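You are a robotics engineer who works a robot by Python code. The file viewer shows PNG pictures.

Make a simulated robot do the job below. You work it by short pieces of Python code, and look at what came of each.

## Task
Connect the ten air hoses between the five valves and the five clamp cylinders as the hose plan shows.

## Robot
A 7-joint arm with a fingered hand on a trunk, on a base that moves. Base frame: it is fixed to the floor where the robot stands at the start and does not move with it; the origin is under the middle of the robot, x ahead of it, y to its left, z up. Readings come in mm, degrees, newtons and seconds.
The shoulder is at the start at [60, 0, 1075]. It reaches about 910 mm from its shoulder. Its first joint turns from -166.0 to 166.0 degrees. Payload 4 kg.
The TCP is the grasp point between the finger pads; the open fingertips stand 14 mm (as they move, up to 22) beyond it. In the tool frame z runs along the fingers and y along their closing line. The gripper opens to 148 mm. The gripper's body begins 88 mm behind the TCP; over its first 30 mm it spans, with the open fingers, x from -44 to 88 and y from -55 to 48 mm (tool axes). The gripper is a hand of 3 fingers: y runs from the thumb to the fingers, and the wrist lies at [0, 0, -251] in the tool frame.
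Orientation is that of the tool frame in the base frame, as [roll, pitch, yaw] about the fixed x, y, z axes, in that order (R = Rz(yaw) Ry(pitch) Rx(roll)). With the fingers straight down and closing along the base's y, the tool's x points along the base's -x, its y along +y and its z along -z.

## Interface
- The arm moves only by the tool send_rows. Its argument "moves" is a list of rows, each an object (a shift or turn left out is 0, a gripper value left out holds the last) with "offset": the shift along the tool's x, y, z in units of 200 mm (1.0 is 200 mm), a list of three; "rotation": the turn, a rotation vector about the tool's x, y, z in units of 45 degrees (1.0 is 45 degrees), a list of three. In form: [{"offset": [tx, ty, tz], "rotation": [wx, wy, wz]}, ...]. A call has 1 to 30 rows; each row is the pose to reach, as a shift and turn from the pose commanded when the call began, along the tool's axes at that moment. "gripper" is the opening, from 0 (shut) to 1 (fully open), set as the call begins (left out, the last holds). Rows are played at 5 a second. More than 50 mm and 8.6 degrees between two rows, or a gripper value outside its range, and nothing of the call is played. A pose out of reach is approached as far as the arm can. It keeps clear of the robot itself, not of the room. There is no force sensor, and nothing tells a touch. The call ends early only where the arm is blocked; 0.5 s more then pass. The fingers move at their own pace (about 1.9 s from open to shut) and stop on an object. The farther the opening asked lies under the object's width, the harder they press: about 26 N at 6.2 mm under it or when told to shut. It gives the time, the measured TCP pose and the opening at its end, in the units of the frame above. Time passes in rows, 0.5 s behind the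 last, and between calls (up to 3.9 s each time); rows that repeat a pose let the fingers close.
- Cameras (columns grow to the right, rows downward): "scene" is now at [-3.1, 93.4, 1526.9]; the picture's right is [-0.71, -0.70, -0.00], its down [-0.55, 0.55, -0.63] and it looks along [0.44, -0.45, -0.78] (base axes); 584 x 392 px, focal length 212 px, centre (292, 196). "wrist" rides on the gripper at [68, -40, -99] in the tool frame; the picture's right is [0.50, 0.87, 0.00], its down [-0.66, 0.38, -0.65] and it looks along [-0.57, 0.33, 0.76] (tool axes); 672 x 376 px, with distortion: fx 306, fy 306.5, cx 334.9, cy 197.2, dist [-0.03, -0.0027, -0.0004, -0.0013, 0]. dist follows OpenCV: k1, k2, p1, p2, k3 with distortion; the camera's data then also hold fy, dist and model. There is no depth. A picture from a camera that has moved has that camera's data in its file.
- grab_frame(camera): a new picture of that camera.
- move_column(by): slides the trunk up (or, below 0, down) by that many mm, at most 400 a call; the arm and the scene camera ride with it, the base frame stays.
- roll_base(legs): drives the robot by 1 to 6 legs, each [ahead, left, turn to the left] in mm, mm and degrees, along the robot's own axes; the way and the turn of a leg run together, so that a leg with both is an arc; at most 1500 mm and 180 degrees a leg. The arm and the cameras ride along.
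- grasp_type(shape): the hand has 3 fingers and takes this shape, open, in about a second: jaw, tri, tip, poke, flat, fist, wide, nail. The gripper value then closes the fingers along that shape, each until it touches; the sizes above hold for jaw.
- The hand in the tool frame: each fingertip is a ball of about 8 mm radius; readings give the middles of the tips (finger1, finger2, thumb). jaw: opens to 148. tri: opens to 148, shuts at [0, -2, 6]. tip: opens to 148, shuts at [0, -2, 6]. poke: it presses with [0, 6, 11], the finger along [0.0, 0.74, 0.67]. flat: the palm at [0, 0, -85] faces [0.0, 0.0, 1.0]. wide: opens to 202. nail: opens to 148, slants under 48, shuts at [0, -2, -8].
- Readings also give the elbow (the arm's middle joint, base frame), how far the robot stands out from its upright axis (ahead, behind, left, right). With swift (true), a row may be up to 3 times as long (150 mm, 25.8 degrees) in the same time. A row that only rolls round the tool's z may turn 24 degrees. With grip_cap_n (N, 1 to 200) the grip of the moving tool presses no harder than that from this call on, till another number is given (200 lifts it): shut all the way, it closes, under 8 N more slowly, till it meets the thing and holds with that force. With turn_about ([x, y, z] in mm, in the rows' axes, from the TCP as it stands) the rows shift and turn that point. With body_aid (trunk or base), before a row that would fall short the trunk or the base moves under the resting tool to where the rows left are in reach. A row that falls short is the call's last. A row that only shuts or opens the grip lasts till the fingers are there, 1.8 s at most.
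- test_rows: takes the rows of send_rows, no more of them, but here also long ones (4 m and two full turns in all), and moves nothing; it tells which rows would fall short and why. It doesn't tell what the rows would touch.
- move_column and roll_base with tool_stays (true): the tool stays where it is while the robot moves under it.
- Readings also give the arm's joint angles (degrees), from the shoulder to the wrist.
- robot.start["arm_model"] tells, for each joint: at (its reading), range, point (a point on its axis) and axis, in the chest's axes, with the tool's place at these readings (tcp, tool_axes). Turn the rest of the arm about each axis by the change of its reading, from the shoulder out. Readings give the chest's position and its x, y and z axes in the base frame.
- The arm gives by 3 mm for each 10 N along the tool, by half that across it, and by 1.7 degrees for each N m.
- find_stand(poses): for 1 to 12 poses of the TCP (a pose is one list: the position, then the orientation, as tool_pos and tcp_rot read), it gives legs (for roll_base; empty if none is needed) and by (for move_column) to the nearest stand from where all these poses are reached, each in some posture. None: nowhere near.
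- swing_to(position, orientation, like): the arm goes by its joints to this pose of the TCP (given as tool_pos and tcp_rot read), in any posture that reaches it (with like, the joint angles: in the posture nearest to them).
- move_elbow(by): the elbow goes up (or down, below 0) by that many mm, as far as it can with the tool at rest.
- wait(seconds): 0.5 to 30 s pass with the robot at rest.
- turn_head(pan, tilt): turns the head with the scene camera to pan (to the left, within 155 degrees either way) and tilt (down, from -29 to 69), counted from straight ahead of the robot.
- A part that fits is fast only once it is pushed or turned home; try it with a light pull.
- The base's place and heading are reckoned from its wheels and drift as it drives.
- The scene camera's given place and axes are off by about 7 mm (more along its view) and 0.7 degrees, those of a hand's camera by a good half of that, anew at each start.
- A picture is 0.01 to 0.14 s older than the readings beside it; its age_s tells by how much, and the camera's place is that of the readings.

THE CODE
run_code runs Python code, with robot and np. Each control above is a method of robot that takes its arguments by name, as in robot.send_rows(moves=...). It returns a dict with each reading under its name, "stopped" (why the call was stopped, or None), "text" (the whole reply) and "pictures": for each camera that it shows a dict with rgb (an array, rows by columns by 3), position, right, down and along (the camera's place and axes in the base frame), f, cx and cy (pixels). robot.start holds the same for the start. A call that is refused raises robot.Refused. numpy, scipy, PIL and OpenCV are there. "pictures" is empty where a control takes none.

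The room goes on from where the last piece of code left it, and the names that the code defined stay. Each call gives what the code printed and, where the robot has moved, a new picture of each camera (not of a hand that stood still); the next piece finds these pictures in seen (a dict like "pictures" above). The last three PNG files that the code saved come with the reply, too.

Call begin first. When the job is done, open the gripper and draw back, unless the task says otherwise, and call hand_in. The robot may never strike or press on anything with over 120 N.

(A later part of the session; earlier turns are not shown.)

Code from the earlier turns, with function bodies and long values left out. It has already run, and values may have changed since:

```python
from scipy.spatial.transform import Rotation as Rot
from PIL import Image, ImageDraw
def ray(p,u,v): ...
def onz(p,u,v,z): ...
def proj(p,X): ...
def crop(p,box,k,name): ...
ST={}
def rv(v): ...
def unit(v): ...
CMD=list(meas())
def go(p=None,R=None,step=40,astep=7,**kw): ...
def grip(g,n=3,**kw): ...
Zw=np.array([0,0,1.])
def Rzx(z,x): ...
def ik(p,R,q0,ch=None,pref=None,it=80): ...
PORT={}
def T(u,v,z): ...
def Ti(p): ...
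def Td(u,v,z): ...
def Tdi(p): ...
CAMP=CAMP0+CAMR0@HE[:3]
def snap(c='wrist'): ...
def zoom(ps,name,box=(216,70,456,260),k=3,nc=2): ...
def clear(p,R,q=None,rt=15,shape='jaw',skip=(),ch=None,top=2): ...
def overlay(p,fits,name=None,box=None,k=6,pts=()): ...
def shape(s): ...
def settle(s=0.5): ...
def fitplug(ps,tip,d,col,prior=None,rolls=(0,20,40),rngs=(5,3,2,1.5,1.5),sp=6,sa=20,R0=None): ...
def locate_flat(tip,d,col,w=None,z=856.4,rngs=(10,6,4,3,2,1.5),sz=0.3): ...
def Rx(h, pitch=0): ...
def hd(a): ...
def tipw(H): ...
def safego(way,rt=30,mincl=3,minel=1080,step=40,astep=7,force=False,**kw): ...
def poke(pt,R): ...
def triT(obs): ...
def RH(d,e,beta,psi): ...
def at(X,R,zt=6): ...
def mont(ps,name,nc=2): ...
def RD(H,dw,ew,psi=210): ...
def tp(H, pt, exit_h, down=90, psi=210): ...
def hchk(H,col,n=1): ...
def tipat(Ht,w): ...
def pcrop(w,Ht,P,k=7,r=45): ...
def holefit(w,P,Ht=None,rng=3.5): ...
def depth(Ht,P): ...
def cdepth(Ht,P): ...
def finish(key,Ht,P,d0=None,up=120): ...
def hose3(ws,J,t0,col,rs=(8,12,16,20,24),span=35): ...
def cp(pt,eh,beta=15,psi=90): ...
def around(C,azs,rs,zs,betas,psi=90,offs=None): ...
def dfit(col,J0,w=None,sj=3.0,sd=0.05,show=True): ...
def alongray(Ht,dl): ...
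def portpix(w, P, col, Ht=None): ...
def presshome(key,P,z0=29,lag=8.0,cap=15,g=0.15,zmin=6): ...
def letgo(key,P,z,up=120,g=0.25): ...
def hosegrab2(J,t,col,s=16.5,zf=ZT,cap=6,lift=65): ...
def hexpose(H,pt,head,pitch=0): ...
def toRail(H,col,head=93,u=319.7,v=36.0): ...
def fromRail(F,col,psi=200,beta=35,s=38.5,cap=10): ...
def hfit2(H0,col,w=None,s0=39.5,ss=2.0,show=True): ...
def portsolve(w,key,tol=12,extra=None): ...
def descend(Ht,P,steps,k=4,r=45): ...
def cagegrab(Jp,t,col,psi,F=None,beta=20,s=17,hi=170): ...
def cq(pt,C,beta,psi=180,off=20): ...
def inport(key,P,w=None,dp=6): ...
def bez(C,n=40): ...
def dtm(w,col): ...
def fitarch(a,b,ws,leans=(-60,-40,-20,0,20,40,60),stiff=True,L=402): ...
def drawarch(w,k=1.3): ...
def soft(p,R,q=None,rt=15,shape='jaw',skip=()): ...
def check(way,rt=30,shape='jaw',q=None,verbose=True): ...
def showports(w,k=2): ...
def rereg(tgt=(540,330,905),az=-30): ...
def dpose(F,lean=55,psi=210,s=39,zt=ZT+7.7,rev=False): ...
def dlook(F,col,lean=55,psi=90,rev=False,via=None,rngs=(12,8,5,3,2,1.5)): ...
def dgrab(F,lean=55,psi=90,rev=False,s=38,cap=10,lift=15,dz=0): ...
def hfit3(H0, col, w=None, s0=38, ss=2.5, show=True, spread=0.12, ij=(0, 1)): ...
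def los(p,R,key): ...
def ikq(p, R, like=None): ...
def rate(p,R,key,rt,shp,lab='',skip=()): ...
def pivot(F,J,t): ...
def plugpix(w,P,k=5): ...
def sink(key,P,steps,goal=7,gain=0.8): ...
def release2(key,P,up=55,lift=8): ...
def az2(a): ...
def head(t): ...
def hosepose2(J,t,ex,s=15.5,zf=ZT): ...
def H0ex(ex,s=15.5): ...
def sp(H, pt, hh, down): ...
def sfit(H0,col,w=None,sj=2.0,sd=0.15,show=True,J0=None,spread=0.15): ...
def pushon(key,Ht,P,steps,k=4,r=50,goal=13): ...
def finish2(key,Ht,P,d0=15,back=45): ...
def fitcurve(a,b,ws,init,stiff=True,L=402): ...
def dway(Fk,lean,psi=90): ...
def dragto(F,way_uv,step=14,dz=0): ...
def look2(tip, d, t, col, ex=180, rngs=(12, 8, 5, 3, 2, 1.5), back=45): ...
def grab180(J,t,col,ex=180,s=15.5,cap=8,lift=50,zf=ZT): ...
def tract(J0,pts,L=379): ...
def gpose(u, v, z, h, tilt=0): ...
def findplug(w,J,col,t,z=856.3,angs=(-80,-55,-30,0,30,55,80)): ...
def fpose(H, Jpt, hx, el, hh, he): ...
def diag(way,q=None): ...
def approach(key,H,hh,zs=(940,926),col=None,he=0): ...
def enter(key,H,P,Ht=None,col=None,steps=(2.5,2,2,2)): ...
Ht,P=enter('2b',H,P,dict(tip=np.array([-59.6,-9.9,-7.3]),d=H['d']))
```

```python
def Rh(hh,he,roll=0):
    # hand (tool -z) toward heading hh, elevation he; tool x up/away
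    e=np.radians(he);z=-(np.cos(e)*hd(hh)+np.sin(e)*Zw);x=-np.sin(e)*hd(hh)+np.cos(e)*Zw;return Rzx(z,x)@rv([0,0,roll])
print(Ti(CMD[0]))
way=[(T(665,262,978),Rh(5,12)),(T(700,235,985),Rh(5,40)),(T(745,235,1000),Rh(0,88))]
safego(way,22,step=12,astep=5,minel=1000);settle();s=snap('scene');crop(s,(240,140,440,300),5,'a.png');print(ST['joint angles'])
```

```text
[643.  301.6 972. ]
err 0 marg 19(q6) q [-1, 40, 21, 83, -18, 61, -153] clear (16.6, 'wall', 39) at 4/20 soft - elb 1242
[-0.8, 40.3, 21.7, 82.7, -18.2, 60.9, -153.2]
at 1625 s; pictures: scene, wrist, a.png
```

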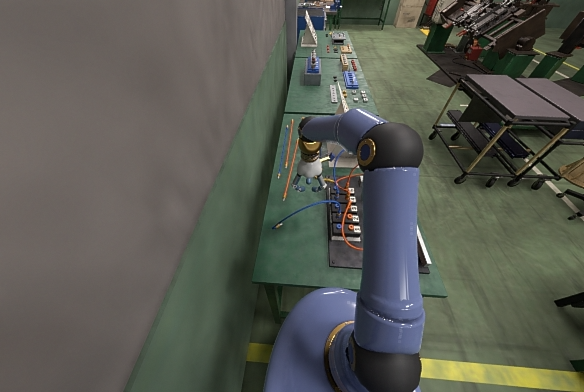

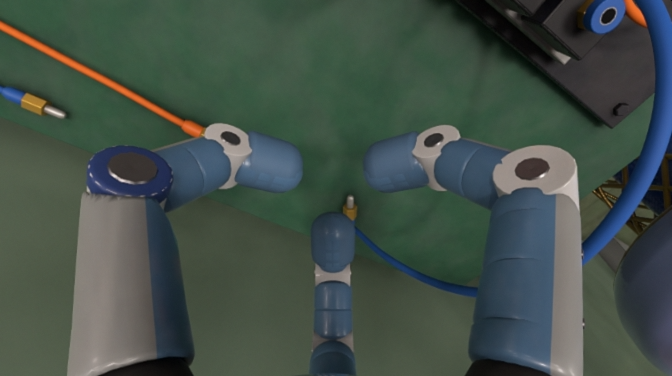

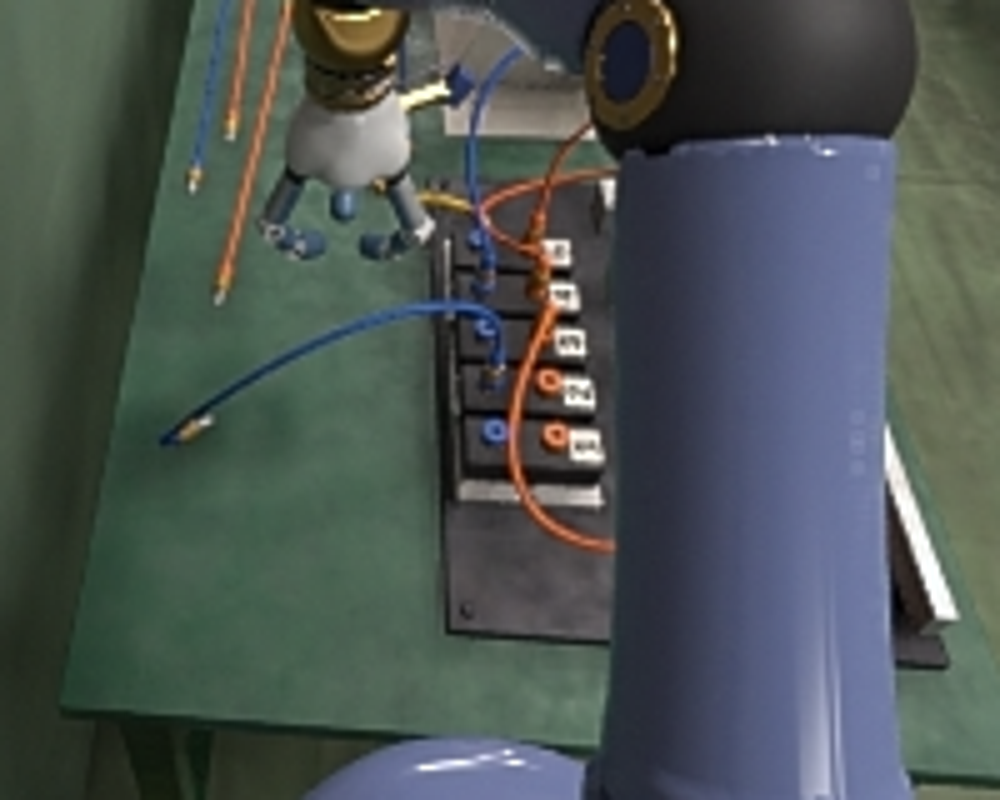

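```python
pv=onz(s,240+166/5-.5,140+440/5-.5,856);tp_=onz(s,240+213/5-.5,140+420/5-.5,856);print(Ti(pv),Ti(tp_))
w0=snap();print('from wrist',Ti(onz(w0,350,196,856)),Ti(onz(w0,350,222,856)))
safego([(T(790,225,1000),Rx(hd(120))),(T(830,240,990),Rx(hd(60))),(T(850,260,960),Rx(hd(-10))),(T(860,270,930),Rx(hd(-75)))],22,step=25,astep=8);settle();w1=snap();print(ST['joint angles'])
Image.fromarray(w1['rgb']).resize((1344,752),Image.LANCZOS).save('a.png')
```

```text
[892.9 339.2 855.1] [856.8 316.8 855.1]
from wrist [841.3 312.9 855.1] [873.1 332.7 855.1]
err 0 marg 23(q7) q [-48, 50, -32, 84, 30, 55, 82] clear (10.5, 'wall', 40) at 44/54 soft - elb 1341
[-47.3, 49.9, -32.2, 83.7, 29.6, 55.3, 82.0]
at 1633 s; pictures: scene, wrist, a.png
```

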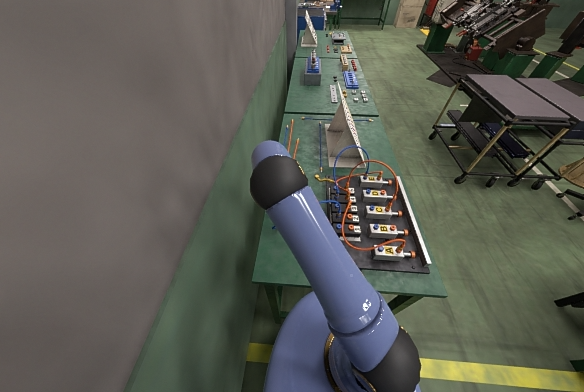

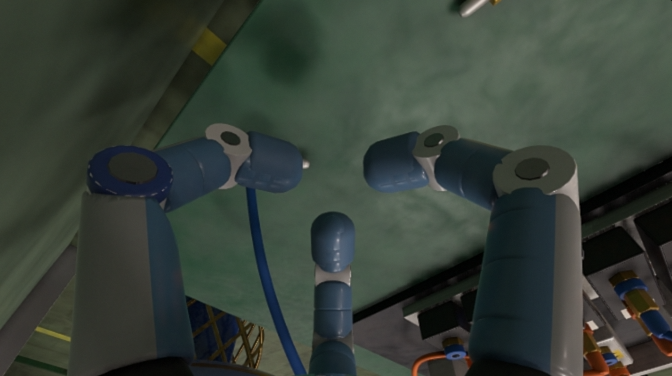

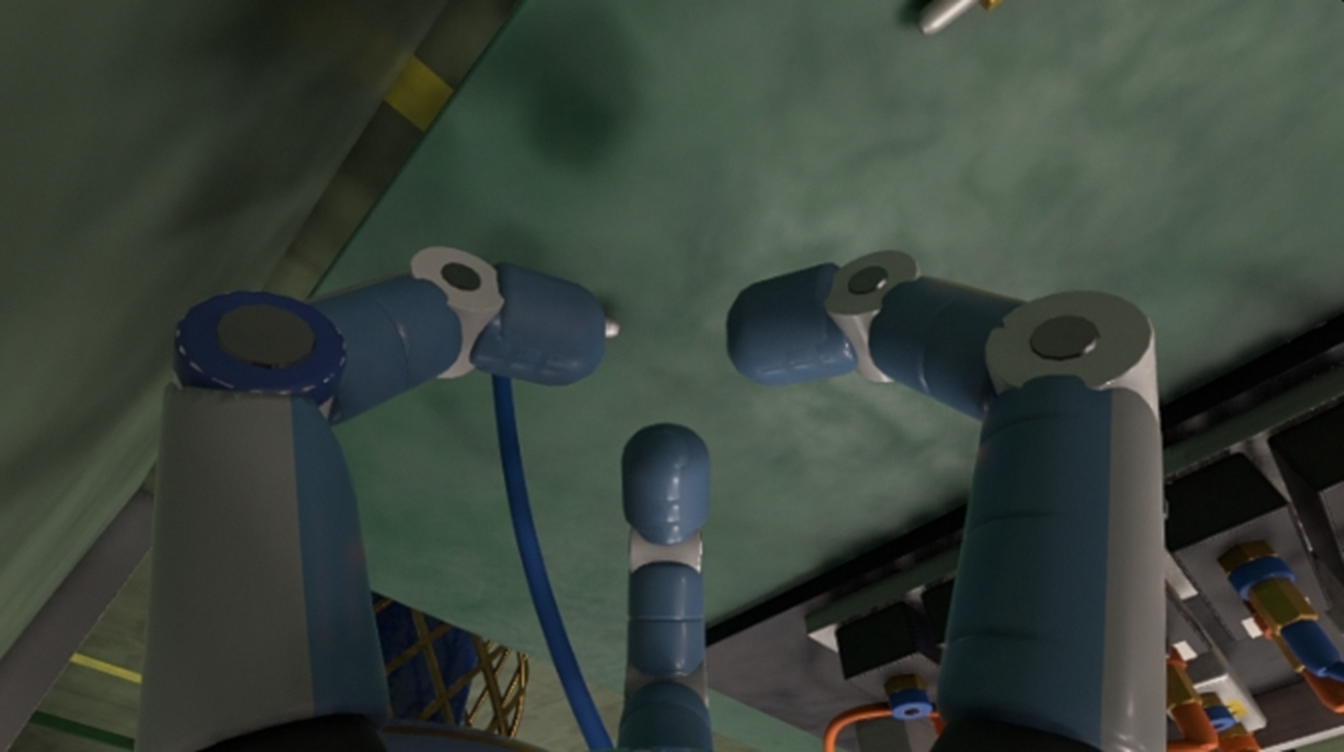

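```python
shape('jaw');grip(0.45,n=3)
safego([(T(868,270,950),Rx(hd(-115)))],42,step=20);settle();w1=snap()
safego([(T(835,240,925),Rx(hd(-135),-18))],42,step=20);settle();w2=snap()
d=unit(T(841,313,856)-T(880,337,856));F=fitplug([w1,w2],T(841,313,856.3),d,'b',rngs=(12,8,5,3,2,1.5),sp=15,sa=25);print(Ti(F['tip']),Tdi(F['d']*100),F['score'],F['n'])
Jp=F['tip']-43.5*F['d'];t=hose3([w1,w2],Jp,unit(hd(10)*0.5-Zw*0.85),'b',rs=(10,16,22,28,34));print(Ti(Jp),head(t),np.degrees(np.arcsin(-t[2])))
mont([overlay(w_,[F],box=(200,40,470,300),k=3,pts=[Jp-r*t for r in (0,17,34)]) for w_ in (w1,w2)],'a.png',2)
```

```text
err 0 marg 53(q7) q [-53, 51, -41, 82, 37, 60, 119] clear (33.8, 'wall', 40) at 0/8 soft - elb 1336
err 0 marg 30(q7) q [-63, 60, -53, 86, 36, 49, 142] clear (37.2, 'wall', 39) at 5/6 soft - elb 1300
[840.5 317.  850.9] [-87.1 -49.    2.8] 88.8 109
t [ 19.9  58.3 -78.8] score 1.00 spread 3.0
[878.4 338.3 849.7] 71.14131219853472 51.99785299445488
at 1640 s; pictures: scene, wrist, a.png
```

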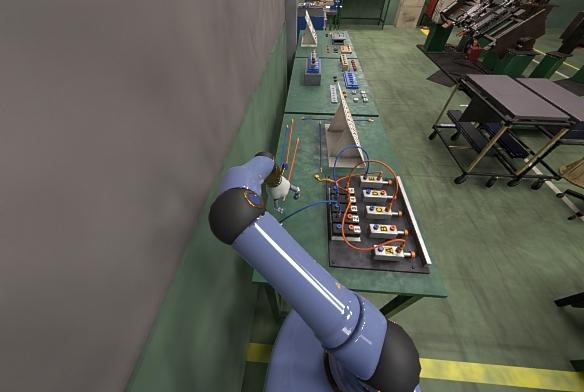

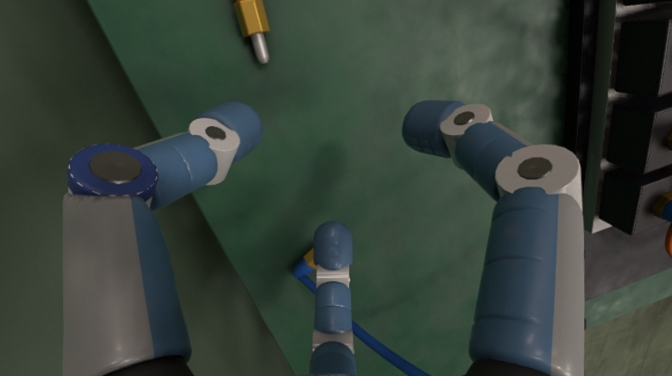

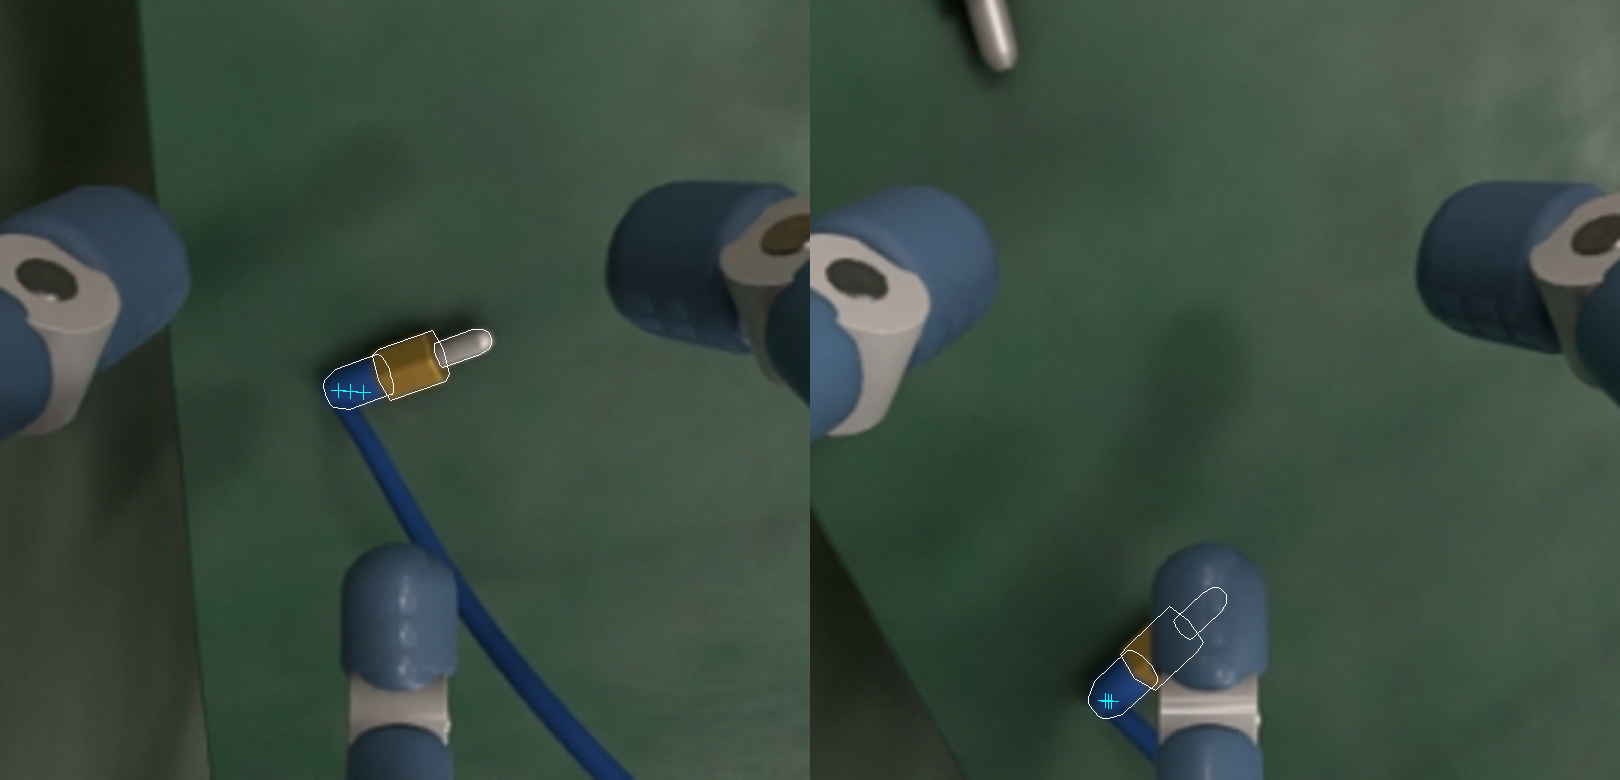

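```python
F=locate_flat(F['tip'],F['d'],'b',w=w1,z=856.3,rngs=(8,5,3,2,1.5),sz=0.5);Jp=F['tip']-43.5*F['d'];print(Ti(Jp))
def hoseplane(w,px,A,B):
    n=unit(np.cross(Zw,B-A));out=[]
    for x,y in px:
        r=ray(w,x,y);r=r[1] if isinstance(r,tuple) else r;c=np.array(w['position']);out.append(c+r*((A-c)@n)/(r@n))
    return np.array(out)
X=hoseplane(w1,[(200+360/3,40+440/3),(200+415/3,40+530/3),(200+500/3,40+650/3),(200+600/3,40+765/3)],Jp,PORT['2b'])
for x in X: e=Jp-x;print(Ti(x),'len %.0f slope %.0f'%(np.linalg.norm(e),np.degrees(np.arcsin(-unit(e)[2]))))
t=hose3([w0,w1],Jp,unit(Jp-X[1]),'b',rs=(20,28,36,44),span=20);print(head(t),np.degrees(np.arcsin(-t[2])))
```

```text
plug [840.9 313.8 855.5] [-86.  -50.9   3.3] score 62.7 76
[878.3 336.  854. ]
[871.3 334.8 874.8] len 22 slope 71
[858.  332.7 907.2] len 57 slope 69
[841.9 330.1 940.9] len 94 slope 67
[826.8 327.7 966.2] len 124 slope 65
t [ 46.4 -15.9 -87.1] score 0.84 spread 1.0
-18.929685982623813 60.623806852714594
at 1640 s; pictures: none, as the robot has not moved
```

```python
t=unit(hd(7)*np.cos(np.radians(68))-Zw*np.sin(np.radians(68)));G=Jp-17*t;R=RH(t,-Zw,26,90);exd=unit(t*[1,1,0])
safego([(T(850,250,1000),Rx(hd(-110))),at(G+[0,0,150]+8*exd,R)],42,step=25);grip(0.22,n=3)
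safego([at(G+[0,0,45]+14*exd,R)],26,step=15);settle();wc=snap()
F1=fitplug([wc],F['tip'],F['d'],'b',prior=lambda t_,d_:[(t_[2]-F['tip'][2])/1.5,(d_[2]-F['d'][2])/0.03],rngs=(6,4,3,2,1.5),sp=5);print('refit',Tdi(F1['tip']-F['tip']),F1['score'])
Image.fromarray(overlay(wc,[F1],box=(220,40,470,300),k=3,pts=[G,Jp-34*t])).save('a.png')
```

```text
err 0 marg 34(q7) q [-63, 38, -42, 91, 23, 63, 99] clear (10.3, 'wall', 40) at 12/13 soft - elb 1312
err 0 marg 53(q4) q [-60, 47, -37, 94, 30, 51, 96] clear (4.3, 'wall', 40) at 4/5 soft - elb 1355
refit [-1.  -1.5 -0.9] 52.9
at 1647 s; pictures: scene, wrist, a.png
```

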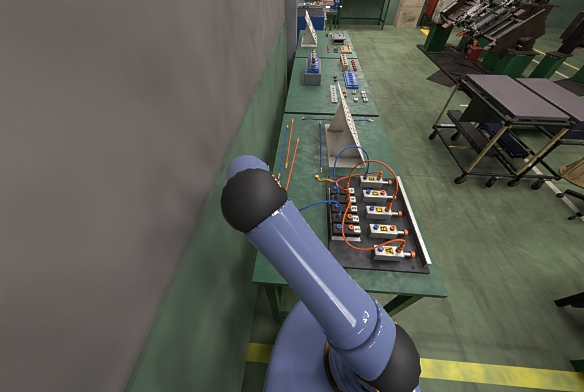

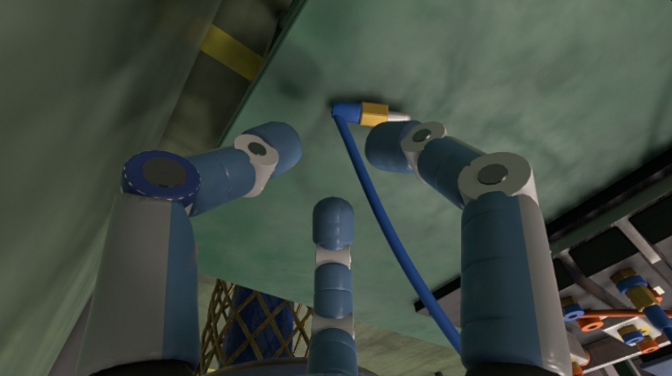

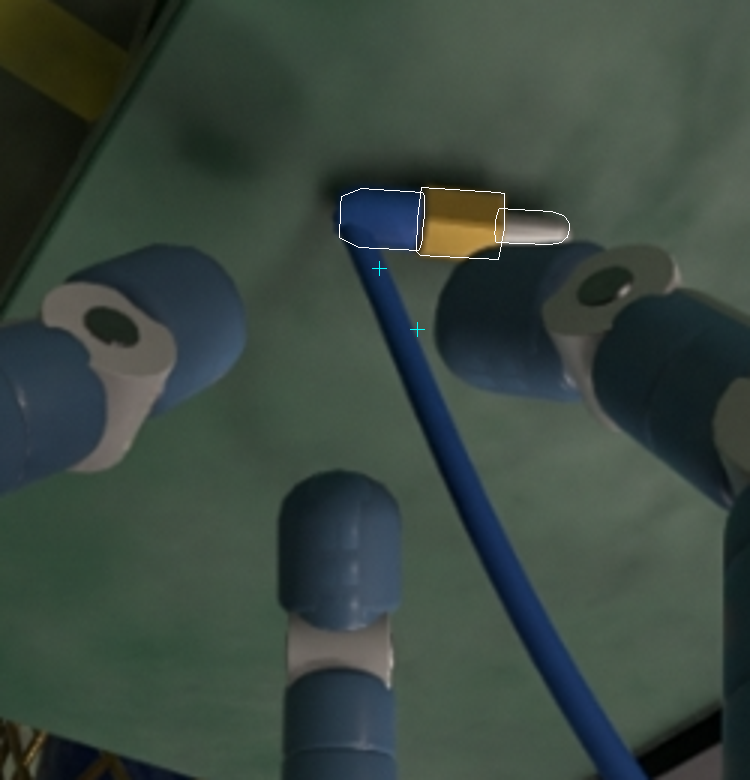

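```python
G=G+Td(1,1,0.5)
safego([at(G+[0,0,16]+5*exd,R),at(G,R)],26,step=6);settle();w5=snap()
print(grip(0,n=6,grip_cap_n=12));w6=snap()
go(CMD[0]+[0,0,25]+Td(-3,0,0),step=5);w7=snap()
go(CMD[0]+[0,0,45]-15*exd,step=6);settle(1.5);w8=snap();print(ST['finger_gap'],ST['fingertips'])
zoom([w5,w6,w7,w8],'a.png',(240,40,440,280),2.2,4);H=dfit('b',np.array([0,0,22.]),w8);Image.fromarray(H['img']).save('b.png')
```

```text
err 0 marg 51(q4) q [-57, 51, -33, 96, 32, 45, 93] clear (8.3, 'wall', 40) at 0/3 soft - elb 1337
(0.2, [[7.8, 5.1, 6.2], [-8.5, 6.5, 6.9], [-0.3, -7.6, 7.9]])
0.2 [[6.6, 4.9, 5.5], [-8.5, 6.5, 6.9], [0.7, -7.0, 7.1]]
dangle tip [-4.3 -7.5 66.7] J [-2.1 -0.2 21.3] off [4.7 3.5] score 26.7 29 sd [0.9 0.5 2.1]
at 1657 s; pictures: scene, wrist, a.png, b.png
```

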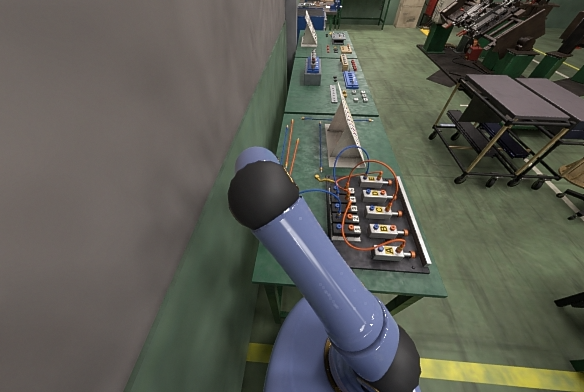

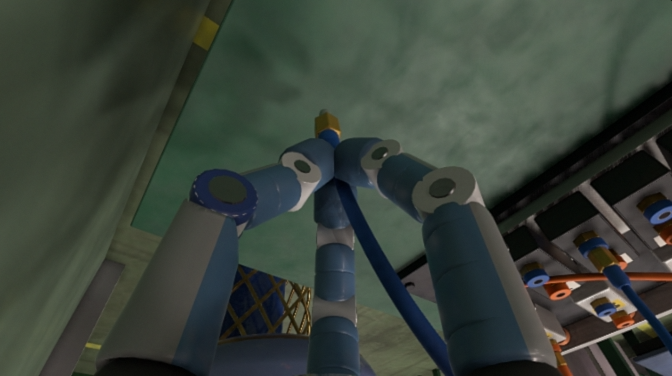

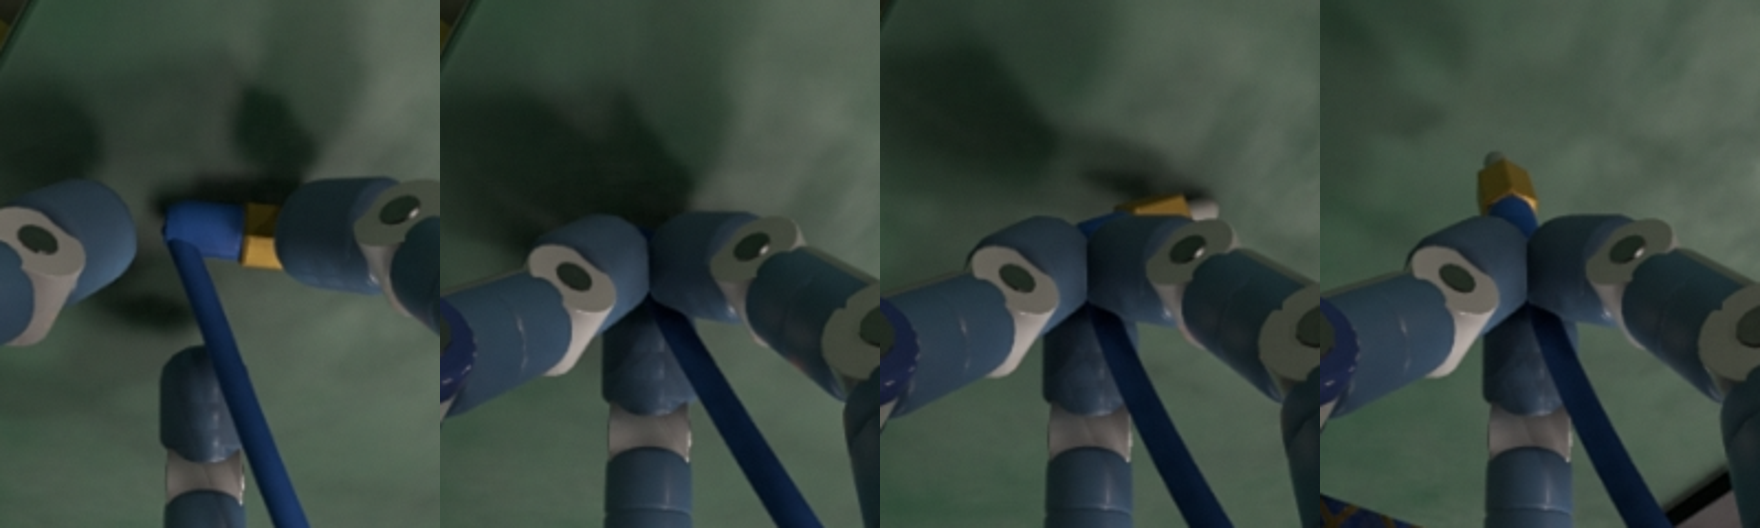

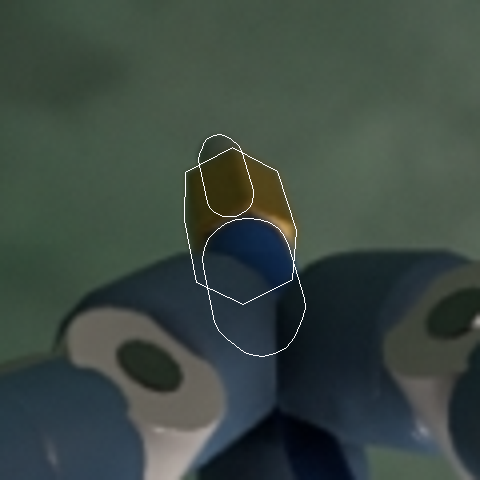

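```python
def diag(way,q=None,rt=12,sh='nail'):
    q=np.array(ST['joint angles'],float) if q is None else q;prev=(CMD[0].copy(),CMD[1].copy())
    for p,R in way:
        n=max(2,int(np.linalg.norm(p-prev[0])/20),int(np.degrees(Rot.from_matrix(prev[1].T@R).magnitude())/5));rr=Rot.from_matrix(prev[1].T@R).as_rotvec();E=0
        for f_ in np.linspace(0,1,n+1)[1:]:
            q,e,a=ik(prev[0]+(p-prev[0])*f_,prev[1]@Rot.from_rotvec(rr*f_).as_matrix(),q,None,it=25);E=max(E,e,a)
        prev=(p,R);print(Ti(p).round(),'wr',Ti(p-251*R[:,2]).round(),q.round().astype(int).tolist(),'err %.0f'%E,clear(p,R,q,rt,sh,top=1)[0],soft(p,R,q,rt,sh)[:2])
    return q
way=[cp((830,420,1010),211,8),cp((720,480,1040),240,0),cp((600,470,1040),265,0),cp((500,425,1040),275,15),cp((480,340,1030),270,35),cp((492,260,1005),260,50),cp((484,166,995),257,52),cp((484,166,960),257,52)]
q=diag(way,rt=10,sh='jaw')
```

```text
[ 831.  420. 1016.] wr [ 861.  438. 1264.] [-75, 23, -44, 116, 10, 49, 85] err 0 (31.2, 'wall', 40) [(232, 'Ao3o', 12), (284, 'Eb4b', 7)]
[ 720.  480. 1046.] wr [ 720.  480. 1297.] [-70, -3, -48, 134, -3, 48, 54] err 0 (143.9, 'wall', 40) [(183, 'Ao3o', 12), (292, 'Eb4b', 7)]
[ 600.  470. 1046.] wr [ 600.  470. 1297.] [-64, -8, -64, 135, -10, 49, 12] err 0 (154.4, 'valves', 0) [(123, 'Ao3o', 12), (238, 'Co5o', 19)]
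[ 500.  427. 1046.] wr [ 494.  491. 1288.] [-64, -17, -81, 135, -18, 35, -10] err 0 (104.6, 'Ao', 12) [(71, 'Ao3o', 24), (169, 'Co5o', 19)]
[ 480.  343. 1035.] wr [ 480.  487. 1241.] [-87, -18, -108, 137, -22, 6, -6] err 0 (96.7, 'Ao', 31) [(66, 'Ao3o', 31), (94, 'Co5o', 12)]
[ 493.  265. 1009.] wr [ 526.  454. 1170.] [-132, -23, -146, 137, 8, -26, -21] err 0 (74.2, 'Co', 12) [(41, 'Co5o', 17), (90, 'Ao3o', 0)]
[485. 171. 999.] wr [ 530.  363. 1153.] [-139, -36, -146, 119, 28, -27, -40] err 0 (61.7, '3o', 40) [(5, 'Co5o', 22), (63, 'Ao3o', 40)]
[485. 171. 964.] wr [ 530.  363. 1118.] [-139, -42, -146, 119, 24, -32, -39] err 0 (27.2, '3o', 40) [(21, 'Co5o', 22), (30, 'Ao3o', 40)]
at 1657 s; pictures: none, as the robot has not moved
```

```python
way=[cp((820,410,990),211,8),cp((720,440,1005),236,-6),cp((610,440,1010),262,-8),cp((520,405,1015),272,5),cp((485,330,1015),270,28),cp((492,255,1000),260,46),cp((484,166,995),257,52),cp((484,166,960),257,52)]
q=diag(way,rt=10,sh='jaw')
```

```text
[821. 410. 996.] wr [ 851.  428. 1244.] [-72, 25, -43, 116, 13, 45, 82] err 0 (41.2, 'wall', 40) [(212, 'Ao3o', 14), (266, 'Eb4b', 7)]
[ 720.  439. 1011.] wr [ 705.  418. 1261.] [-50, 13, -38, 126, 17, 49, 34] err 0 (127.9, 'valves', 12) [(144, 'Ao3o', 13), (238, 'Eb4b', 7)]
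[ 610.  439. 1016.] wr [ 605.  405. 1264.] [-35, 13, -40, 126, 11, 53, -5] err 0 (113.0, 'valves', 0) [(97, 'Ao3o', 12), (210, 'Co5o', 36)]
[ 520.  406. 1021.] wr [ 519.  427. 1271.] [-22, 11, -42, 127, 14, 41, -32] err 0 (95.8, 'Ab', 24) [(60, 'Ao3o', 24), (142, 'Co5o', 19)]
[ 485.  333. 1020.] wr [ 485.  451. 1242.] [-2, 12, -28, 131, 54, 21, -72] err 0 (87.7, 'Bb', 24) [(65, 'Ao3o', 31), (82, 'Co5o', 17)]
[ 493.  259. 1004.] wr [ 524.  437. 1179.] [-9, 22, -28, 133, 147, 24, -147] err 0 (69.7, 'Co', 12) [(34, 'Co5o', 18), (86, 'Ao3o', 0)]
[485. 171. 999.] wr [ 530.  363. 1153.] [-11, 35, -28, 119, 157, 25, -146] err 0 (61.7, '3o', 40) [(5, 'Co5o', 22), (63, 'Ao3o', 40)]
[485. 171. 964.] wr [ 530.  363. 1118.] [-12, 40, -29, 119, 160, 30, -147] err 0 (27.2, '3o', 40) [(21, 'Co5o', 22), (30, 'Ao3o', 40)]
at 1657 s; pictures: none, as the robot has not moved
```

```python
way=[cp((820,410,990),211,8),cp((720,440,1005),236,-6),cp((610,440,1010),255,-8),cp((520,405,1015),260,5),cp((485,330,1015),256,28),cp((490,255,1005),251,44),cp((484,166,990),250,50),cp((484,166,960),250,50)]
q=diag(way,rt=10,sh='jaw')
safego(way[:4],10,step=12,astep=4);settle(1);print(ST['finger_gap'],ST['joint angles']);s=snap('scene');crop(s,(260,120,460,300),4.5,'a.png')
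```

```text
[821. 410. 996.] wr [ 851.  428. 1244.] [-72, 25, -43, 116, 13, 45, 82] err 0 (41.2, 'wall', 40) [(212, 'Ao3o', 14), (266, 'Eb4b', 7)]
[ 720.  439. 1011.] wr [ 705.  418. 1261.] [-50, 13, -38, 126, 17, 49, 34] err 0 (127.9, 'valves', 12) [(144, 'Ao3o', 13), (238, 'Eb4b', 7)]
[ 610.  439. 1016.] wr [ 601.  405. 1264.] [-35, 13, -41, 126, 12, 53, 0] err 0 (112.6, 'valves', 0) [(97, 'Ao3o', 12), (209, 'Co5o', 36)]
[ 520.  406. 1021.] wr [ 524.  427. 1271.] [-25, 11, -44, 127, 13, 41, -18] err 0 (96.4, 'Ab', 24) [(60, 'Ao3o', 12), (150, 'Co5o', 19)]
[ 486.  333. 1020.] wr [ 514.  447. 1242.] [-11, 11, -32, 132, 39, 13, -41] err 0 (87.7, 'Bb', 24) [(71, 'Ao3o', 31), (87, 'Co5o', 14)]
[ 491.  259. 1009.] wr [ 548.  424. 1190.] [41, 22, 33, 132, 44, -21, -44] err 0 (72.0, 'Co', 12) [(38, 'Co5o', 17), (90, 'Ao3o', 25)]
[486. 170. 994.] wr [ 551.  351. 1155.] [35, 36, 31, 117, 43, -29, -46] err 0 (60.2, 'Db', 24) [(12, 'Co5o', 22), (62, 'Ao3o', 40)]
[486. 170. 964.] wr [ 551.  351. 1125.] [35, 41, 32, 117, 39, -33, -44] err 0 (30.6, 'Db', 24) [(27, 'Co5o', 22), (33, 'Ao3o', 40)]
err 0 marg 20(q4) q [-25, 11, -44, 127, 13, 41, -18] clear (35.2, 'wall', 40) at 0/20 soft - elb 1389
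0.2 [-23.1, 10.6, -42.0, 127.2, 11.6, 40.4, -17.0]
at 1670 s; pictures: scene, wrist, a.png
```

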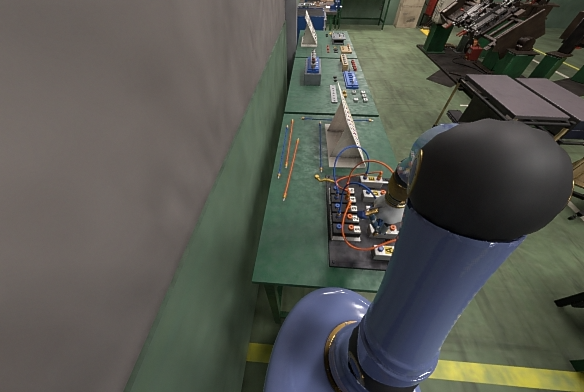

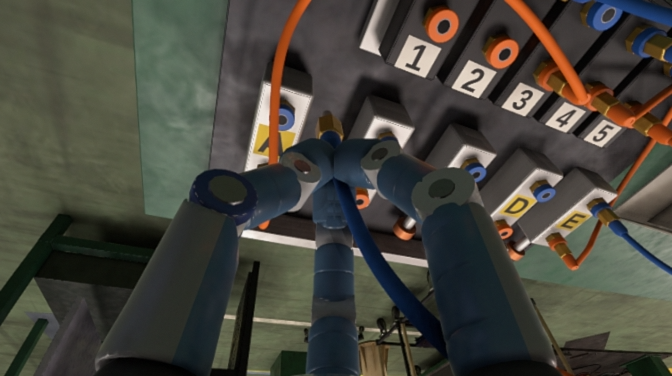

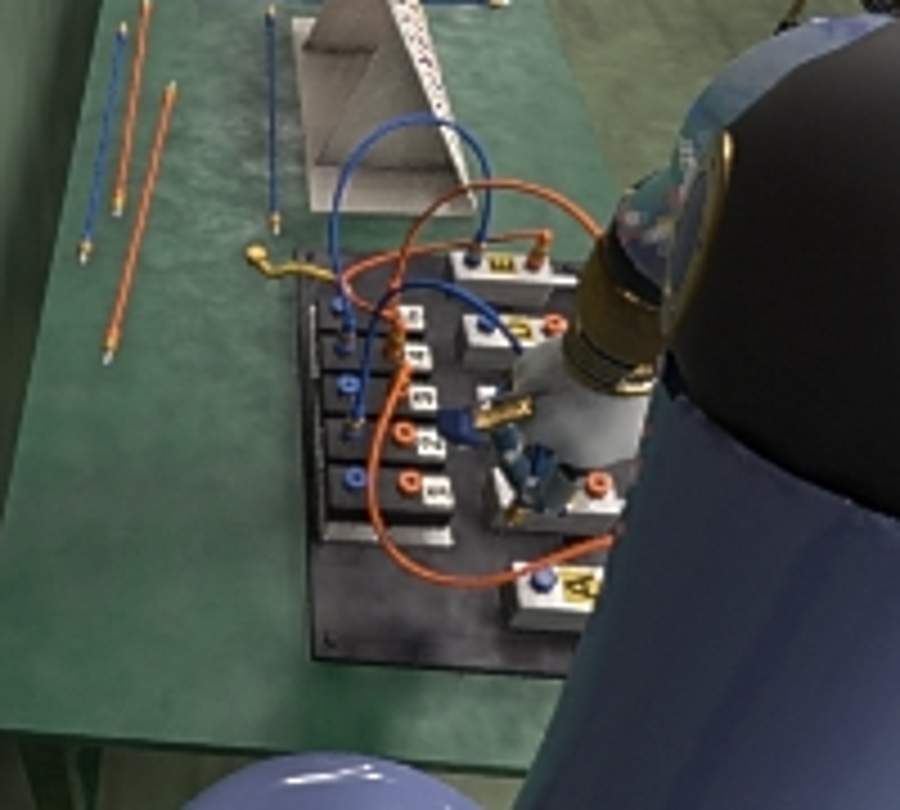

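```python
safego(way[4:6],10,step=8,astep=3);settle(1);print(ST['finger_gap'],ST['joint angles']);s=snap('scene');crop(s,(260,120,460,300),4.5,'a.png')
H=dfit('b',np.array([0,-3,22.]));Image.fromarray(H['img']).save('b.png')
```

```text
err 0 marg 15(q4) q [40, 22, 31, 132, 43, -21, -43] clear (72.0, 'Co', 12) at 8/9 soft (38, 'Co5o', 17) elb 1449
0.2 [41.5, 22.2, 33.1, 131.7, 43.1, -21.3, -43.6]
dangle tip [ -0.9 -31.1  55.5] J [-2.4  2.3 23.9] off [2.5 1.7] score 40.9 52 sd [0.5 0.1 1.2]
at 1678 s; pictures: scene, wrist, a.png, b.png
```

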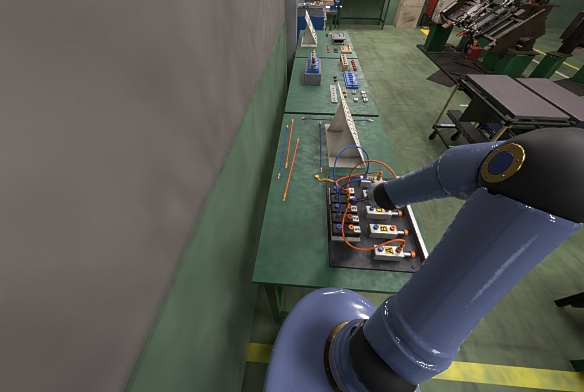

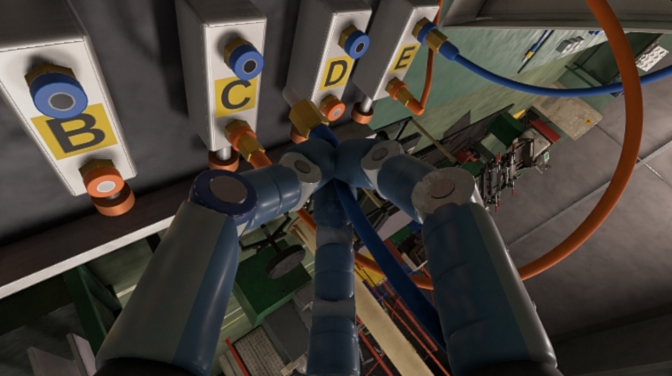

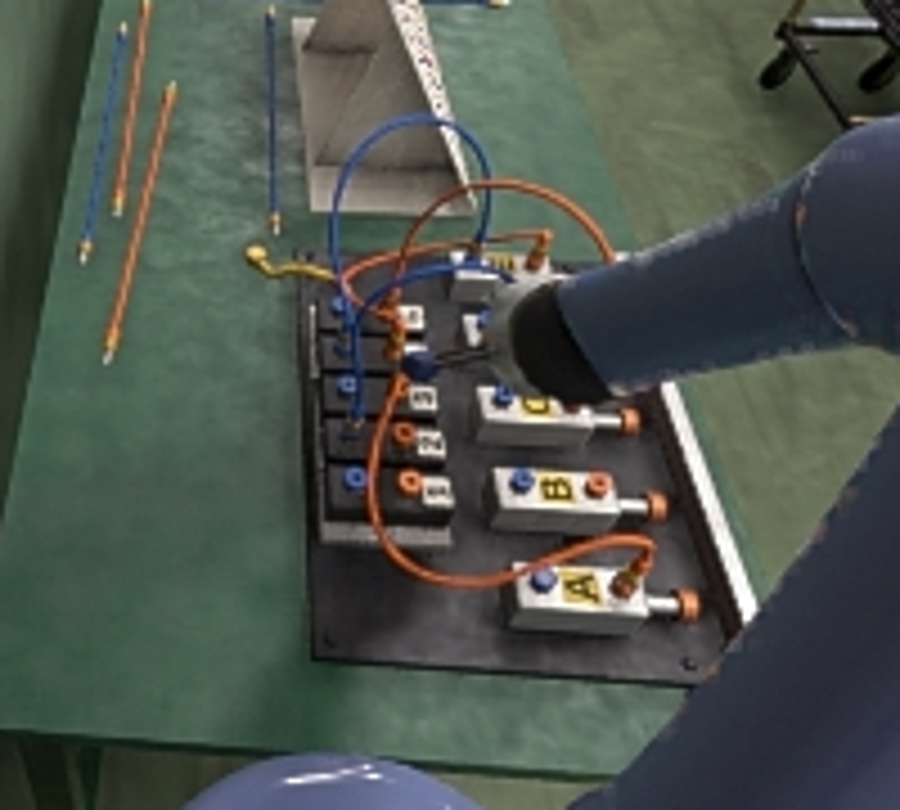

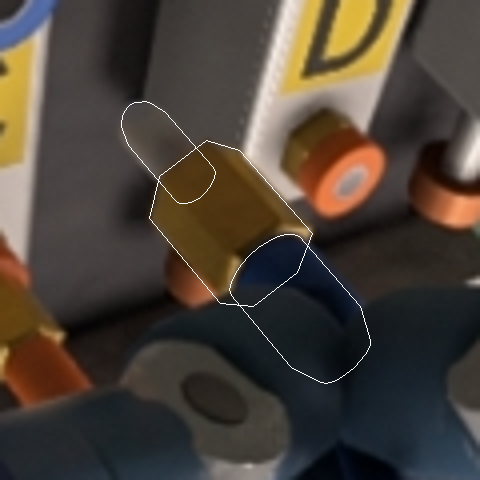

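```python
R=way[-1][1];J0=np.array([-1,0,22.5])
def Jpose(J0,R,pt): return (T(*pt)-R@J0,R)
safego([Jpose(J0,R,(485,200,985)),Jpose(J0,R,(480,155,980))],10,step=7,astep=3);settle(2)
H=dfit('b',J0);P=portsolve(H['w'],'Db');print('tip-P',Tdi(tipw(H)[0]-P));Image.fromarray(H['img']).save('b.png');s=snap('scene');crop(s,(260,120,460,300),4.5,'a.png')
```

```text
err 0 marg 18(q4) q [35, 36, 31, 117, 44, -29, -47] clear (58.3, '3o', 31) at 2/4 soft (13, 'Co5o', 22) elb 1403
dangle tip [ -1.6 -34.   52.6] J [-2.3  2.5 24.6] off [1.5 2. ] score 43.5 53 sd [0.6 0.1 1.2]
solve n 2 True d [-3.4 -0.   1.1] rot [ 0.   0.1 -0.1] rms 0.1
tip-P [-1.1 -0.  19.5]
at 1688 s; pictures: scene, wrist, b.png, a.png
```

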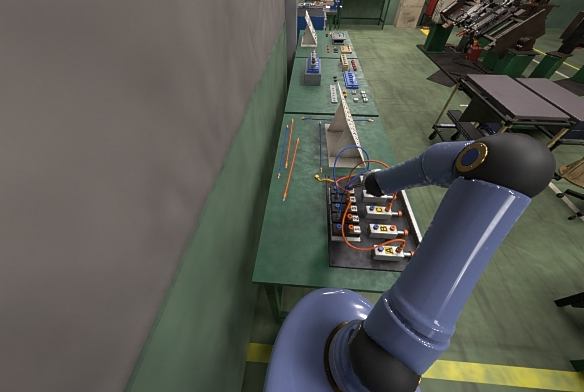

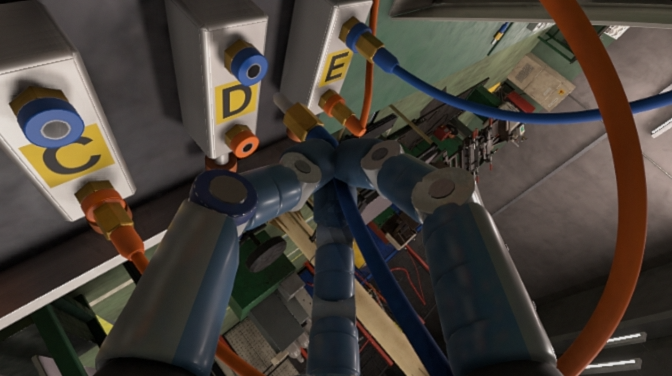

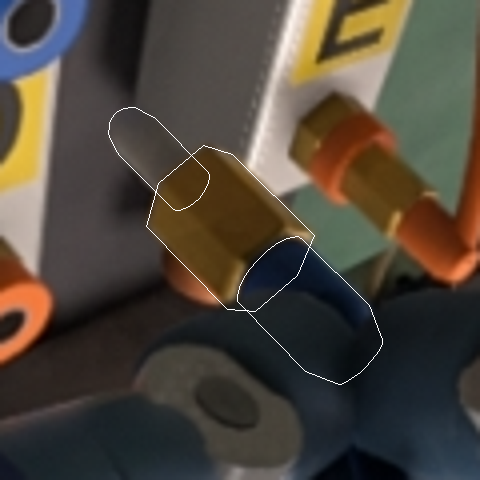

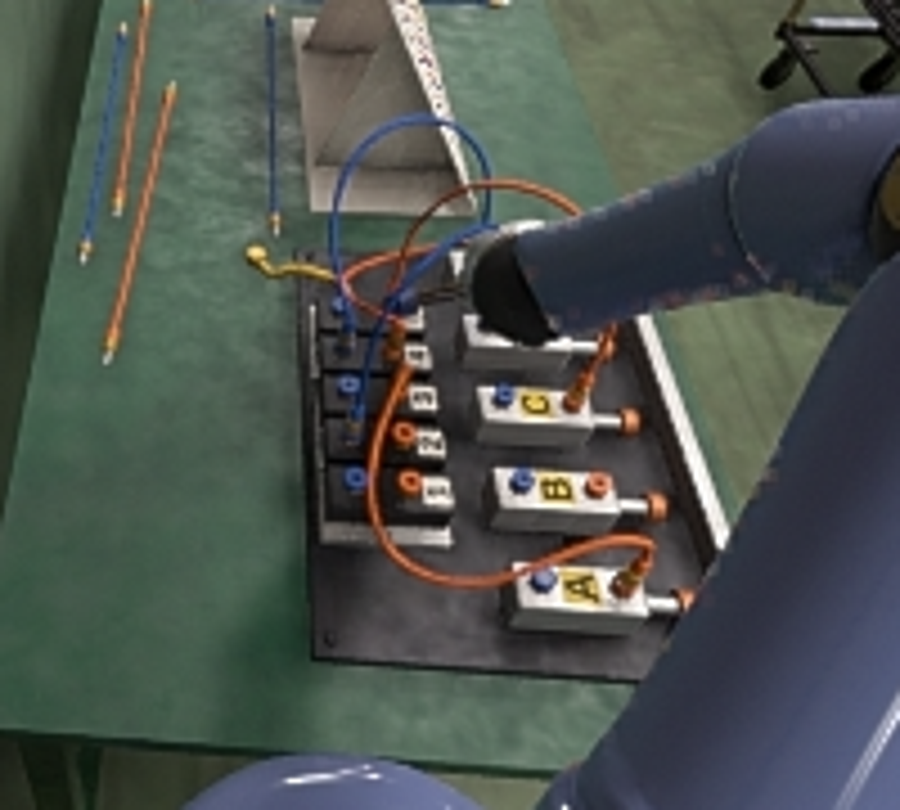

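```python
Ht=alongray(H,-2.0)
e=P-tipat(Ht,H['w'])[0];go(CMD[0]+[e[0],e[1],e[2]+8],step=3);settle(2)
H=dfit('b',J0);Pn=portsolve(H['w'],'Db');P=Pn if Pn is not None else P;Ht=alongray(H,-2.0);e=P-tipat(Ht,H['w'])[0];print('P-tip',Tdi(e))
go(CMD[0]+[e[0],e[1],e[2]+3],step=2);settle(2)
descend(Ht,P,[1.5,2,2,2],k=5,r=36)
```

```text
dangle tip [ -0.7 -33.5  51.4] J [-0.9  1.4 21.4] off [ 0.1 -0.7] score 42.9 48 sd [0.6 0.1 1.2]
solve n 2 True d [-1.8 -0.2 -0. ] rot [-0.  -0.1 -0.1] rms 0.1
P-tip [-0.6 -0.4 -8.7]
cmd -2.4 meas -3.4 lag [0.3 0.  1. ] gap 0.2
cmd -0.4 meas -0.8 lag [-0.4  1.5  0.4] gap 0.2
cmd 1.6 meas 0.3 lag [ 0.6 -0.6  1.3] gap 0.2
cmd 3.6 meas 2.4 lag [ 0.2 -0.1  1.2] gap 0.2
at 1697 s; pictures: scene, wrist, a.png
```

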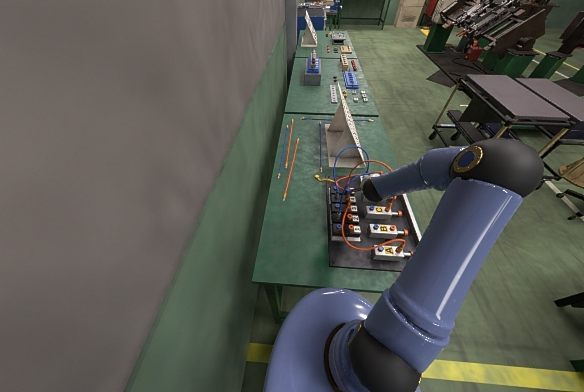

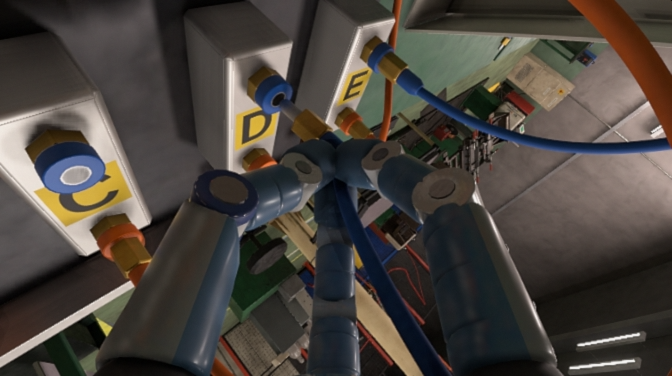

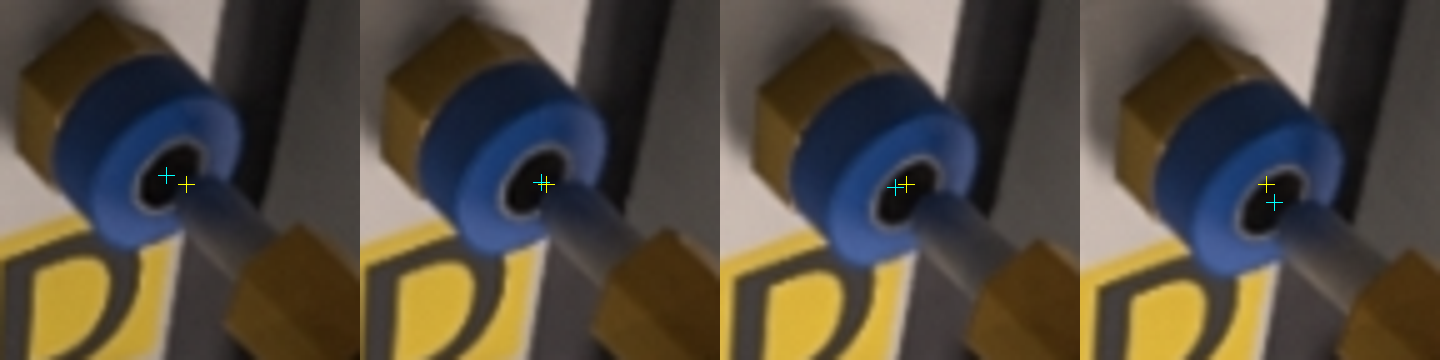

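```python
go(CMD[0]+[0,0,11],step=3);settle(2)
H=dfit('b',J0);Ht0=dict(Ht);r0=np.linalg.norm(Ht0['tip']-CAMP)+5.3;Ht=dict(tip=CAMP+unit(H['tip']-CAMP)*r0,d=H['d']);print(Ht['tip'])
Pn=portsolve(H['w'],'Db');e=Pn-tipat(Ht,H['w'])[0];print('P-tip',Tdi(e));P=Pn
go(CMD[0]+[e[0],e[1],e[2]+3],step=2);settle(2)
descend(Ht,P,[1.5,2,2,2],k=5,r=36)
```

```text
dangle tip [ -1.1 -32.5  52.9] J [-1.5  2.8 23.4] off [ 0.4 -0.2] score 36.0 42 sd [0.6 0.1 1.2]
[ -1.8 -32.4  54.5]
solve n 1 True d [-2.8 -1.3  0.3] rot [0. 0. 0.] rms 0.0
P-tip [ 2.8  3.4 -5.3]
cmd -1.0 meas -2.1 lag [0.9 1.4 1.1] gap 0.2
cmd 1.0 meas 0.5 lag [-1.4 -0.6  0.5] gap 0.2
cmd 3.0 meas 3.5 lag [-1.2 -1.  -0.5] gap 0.2
cmd 5.0 meas 3.6 lag [-0.3  0.4  1.4] gap 0.2
at 1706 s; pictures: scene, wrist, a.png
```

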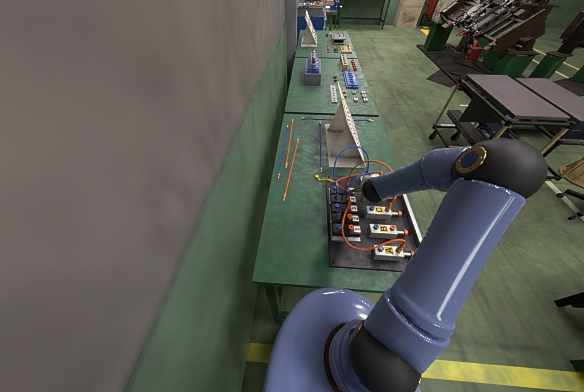

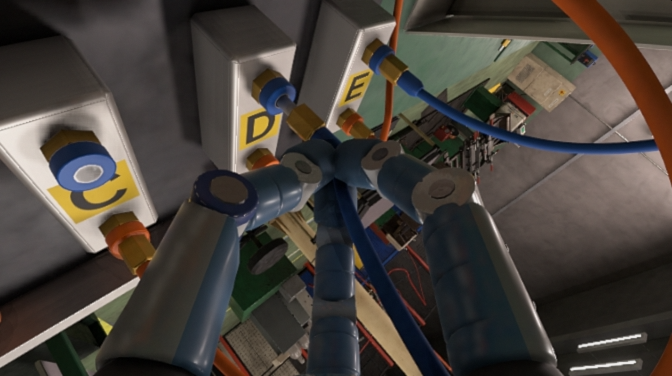

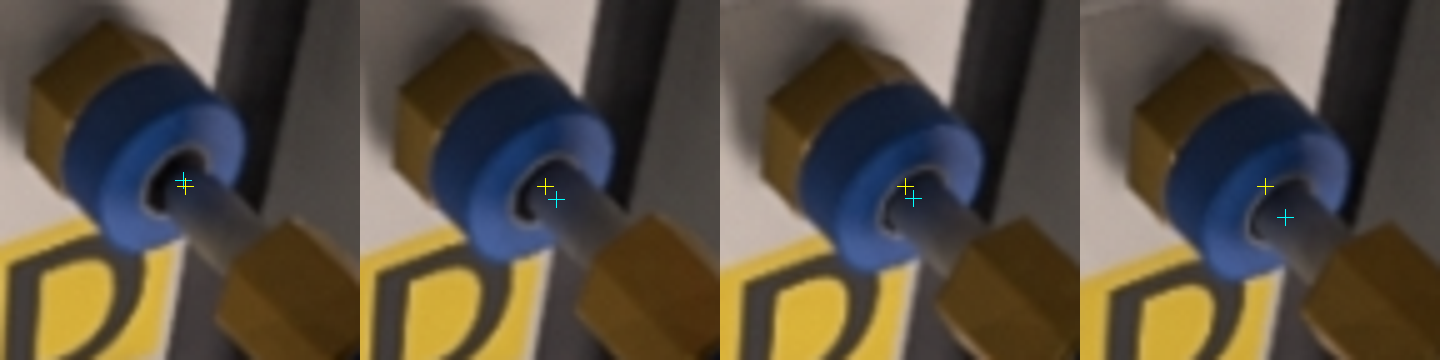

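```python
def plugpix(w,P,k=4,r=48):
    c=proj(w,(P+[0,0,14])[None])[0];return np.array(Image.fromarray(w['rgb']).transform((2*r*k,2*r*k),Image.AFFINE,(1/k,0,c[0]-r+.5,0,1/k,c[1]-r+.5),Image.BICUBIC))
grip(0,n=2,grip_cap_n=18)
F=sink('Db',P,[2.5,2.5,2.5,2.5],gain=0.5,goal=12);Image.fromarray(F['img']).save('b.png')
```

```text
depth 3.4 lean(top) [-3.5 -5. ] score 37.6 43
depth 5.5 lean(top) [ 0.3 -0.1] score 41.3 45
   gap 0.2 tcp-P [ 9.7 21.5 52.7]
at 1708 s; pictures: scene, wrist, a.png, b.png
```

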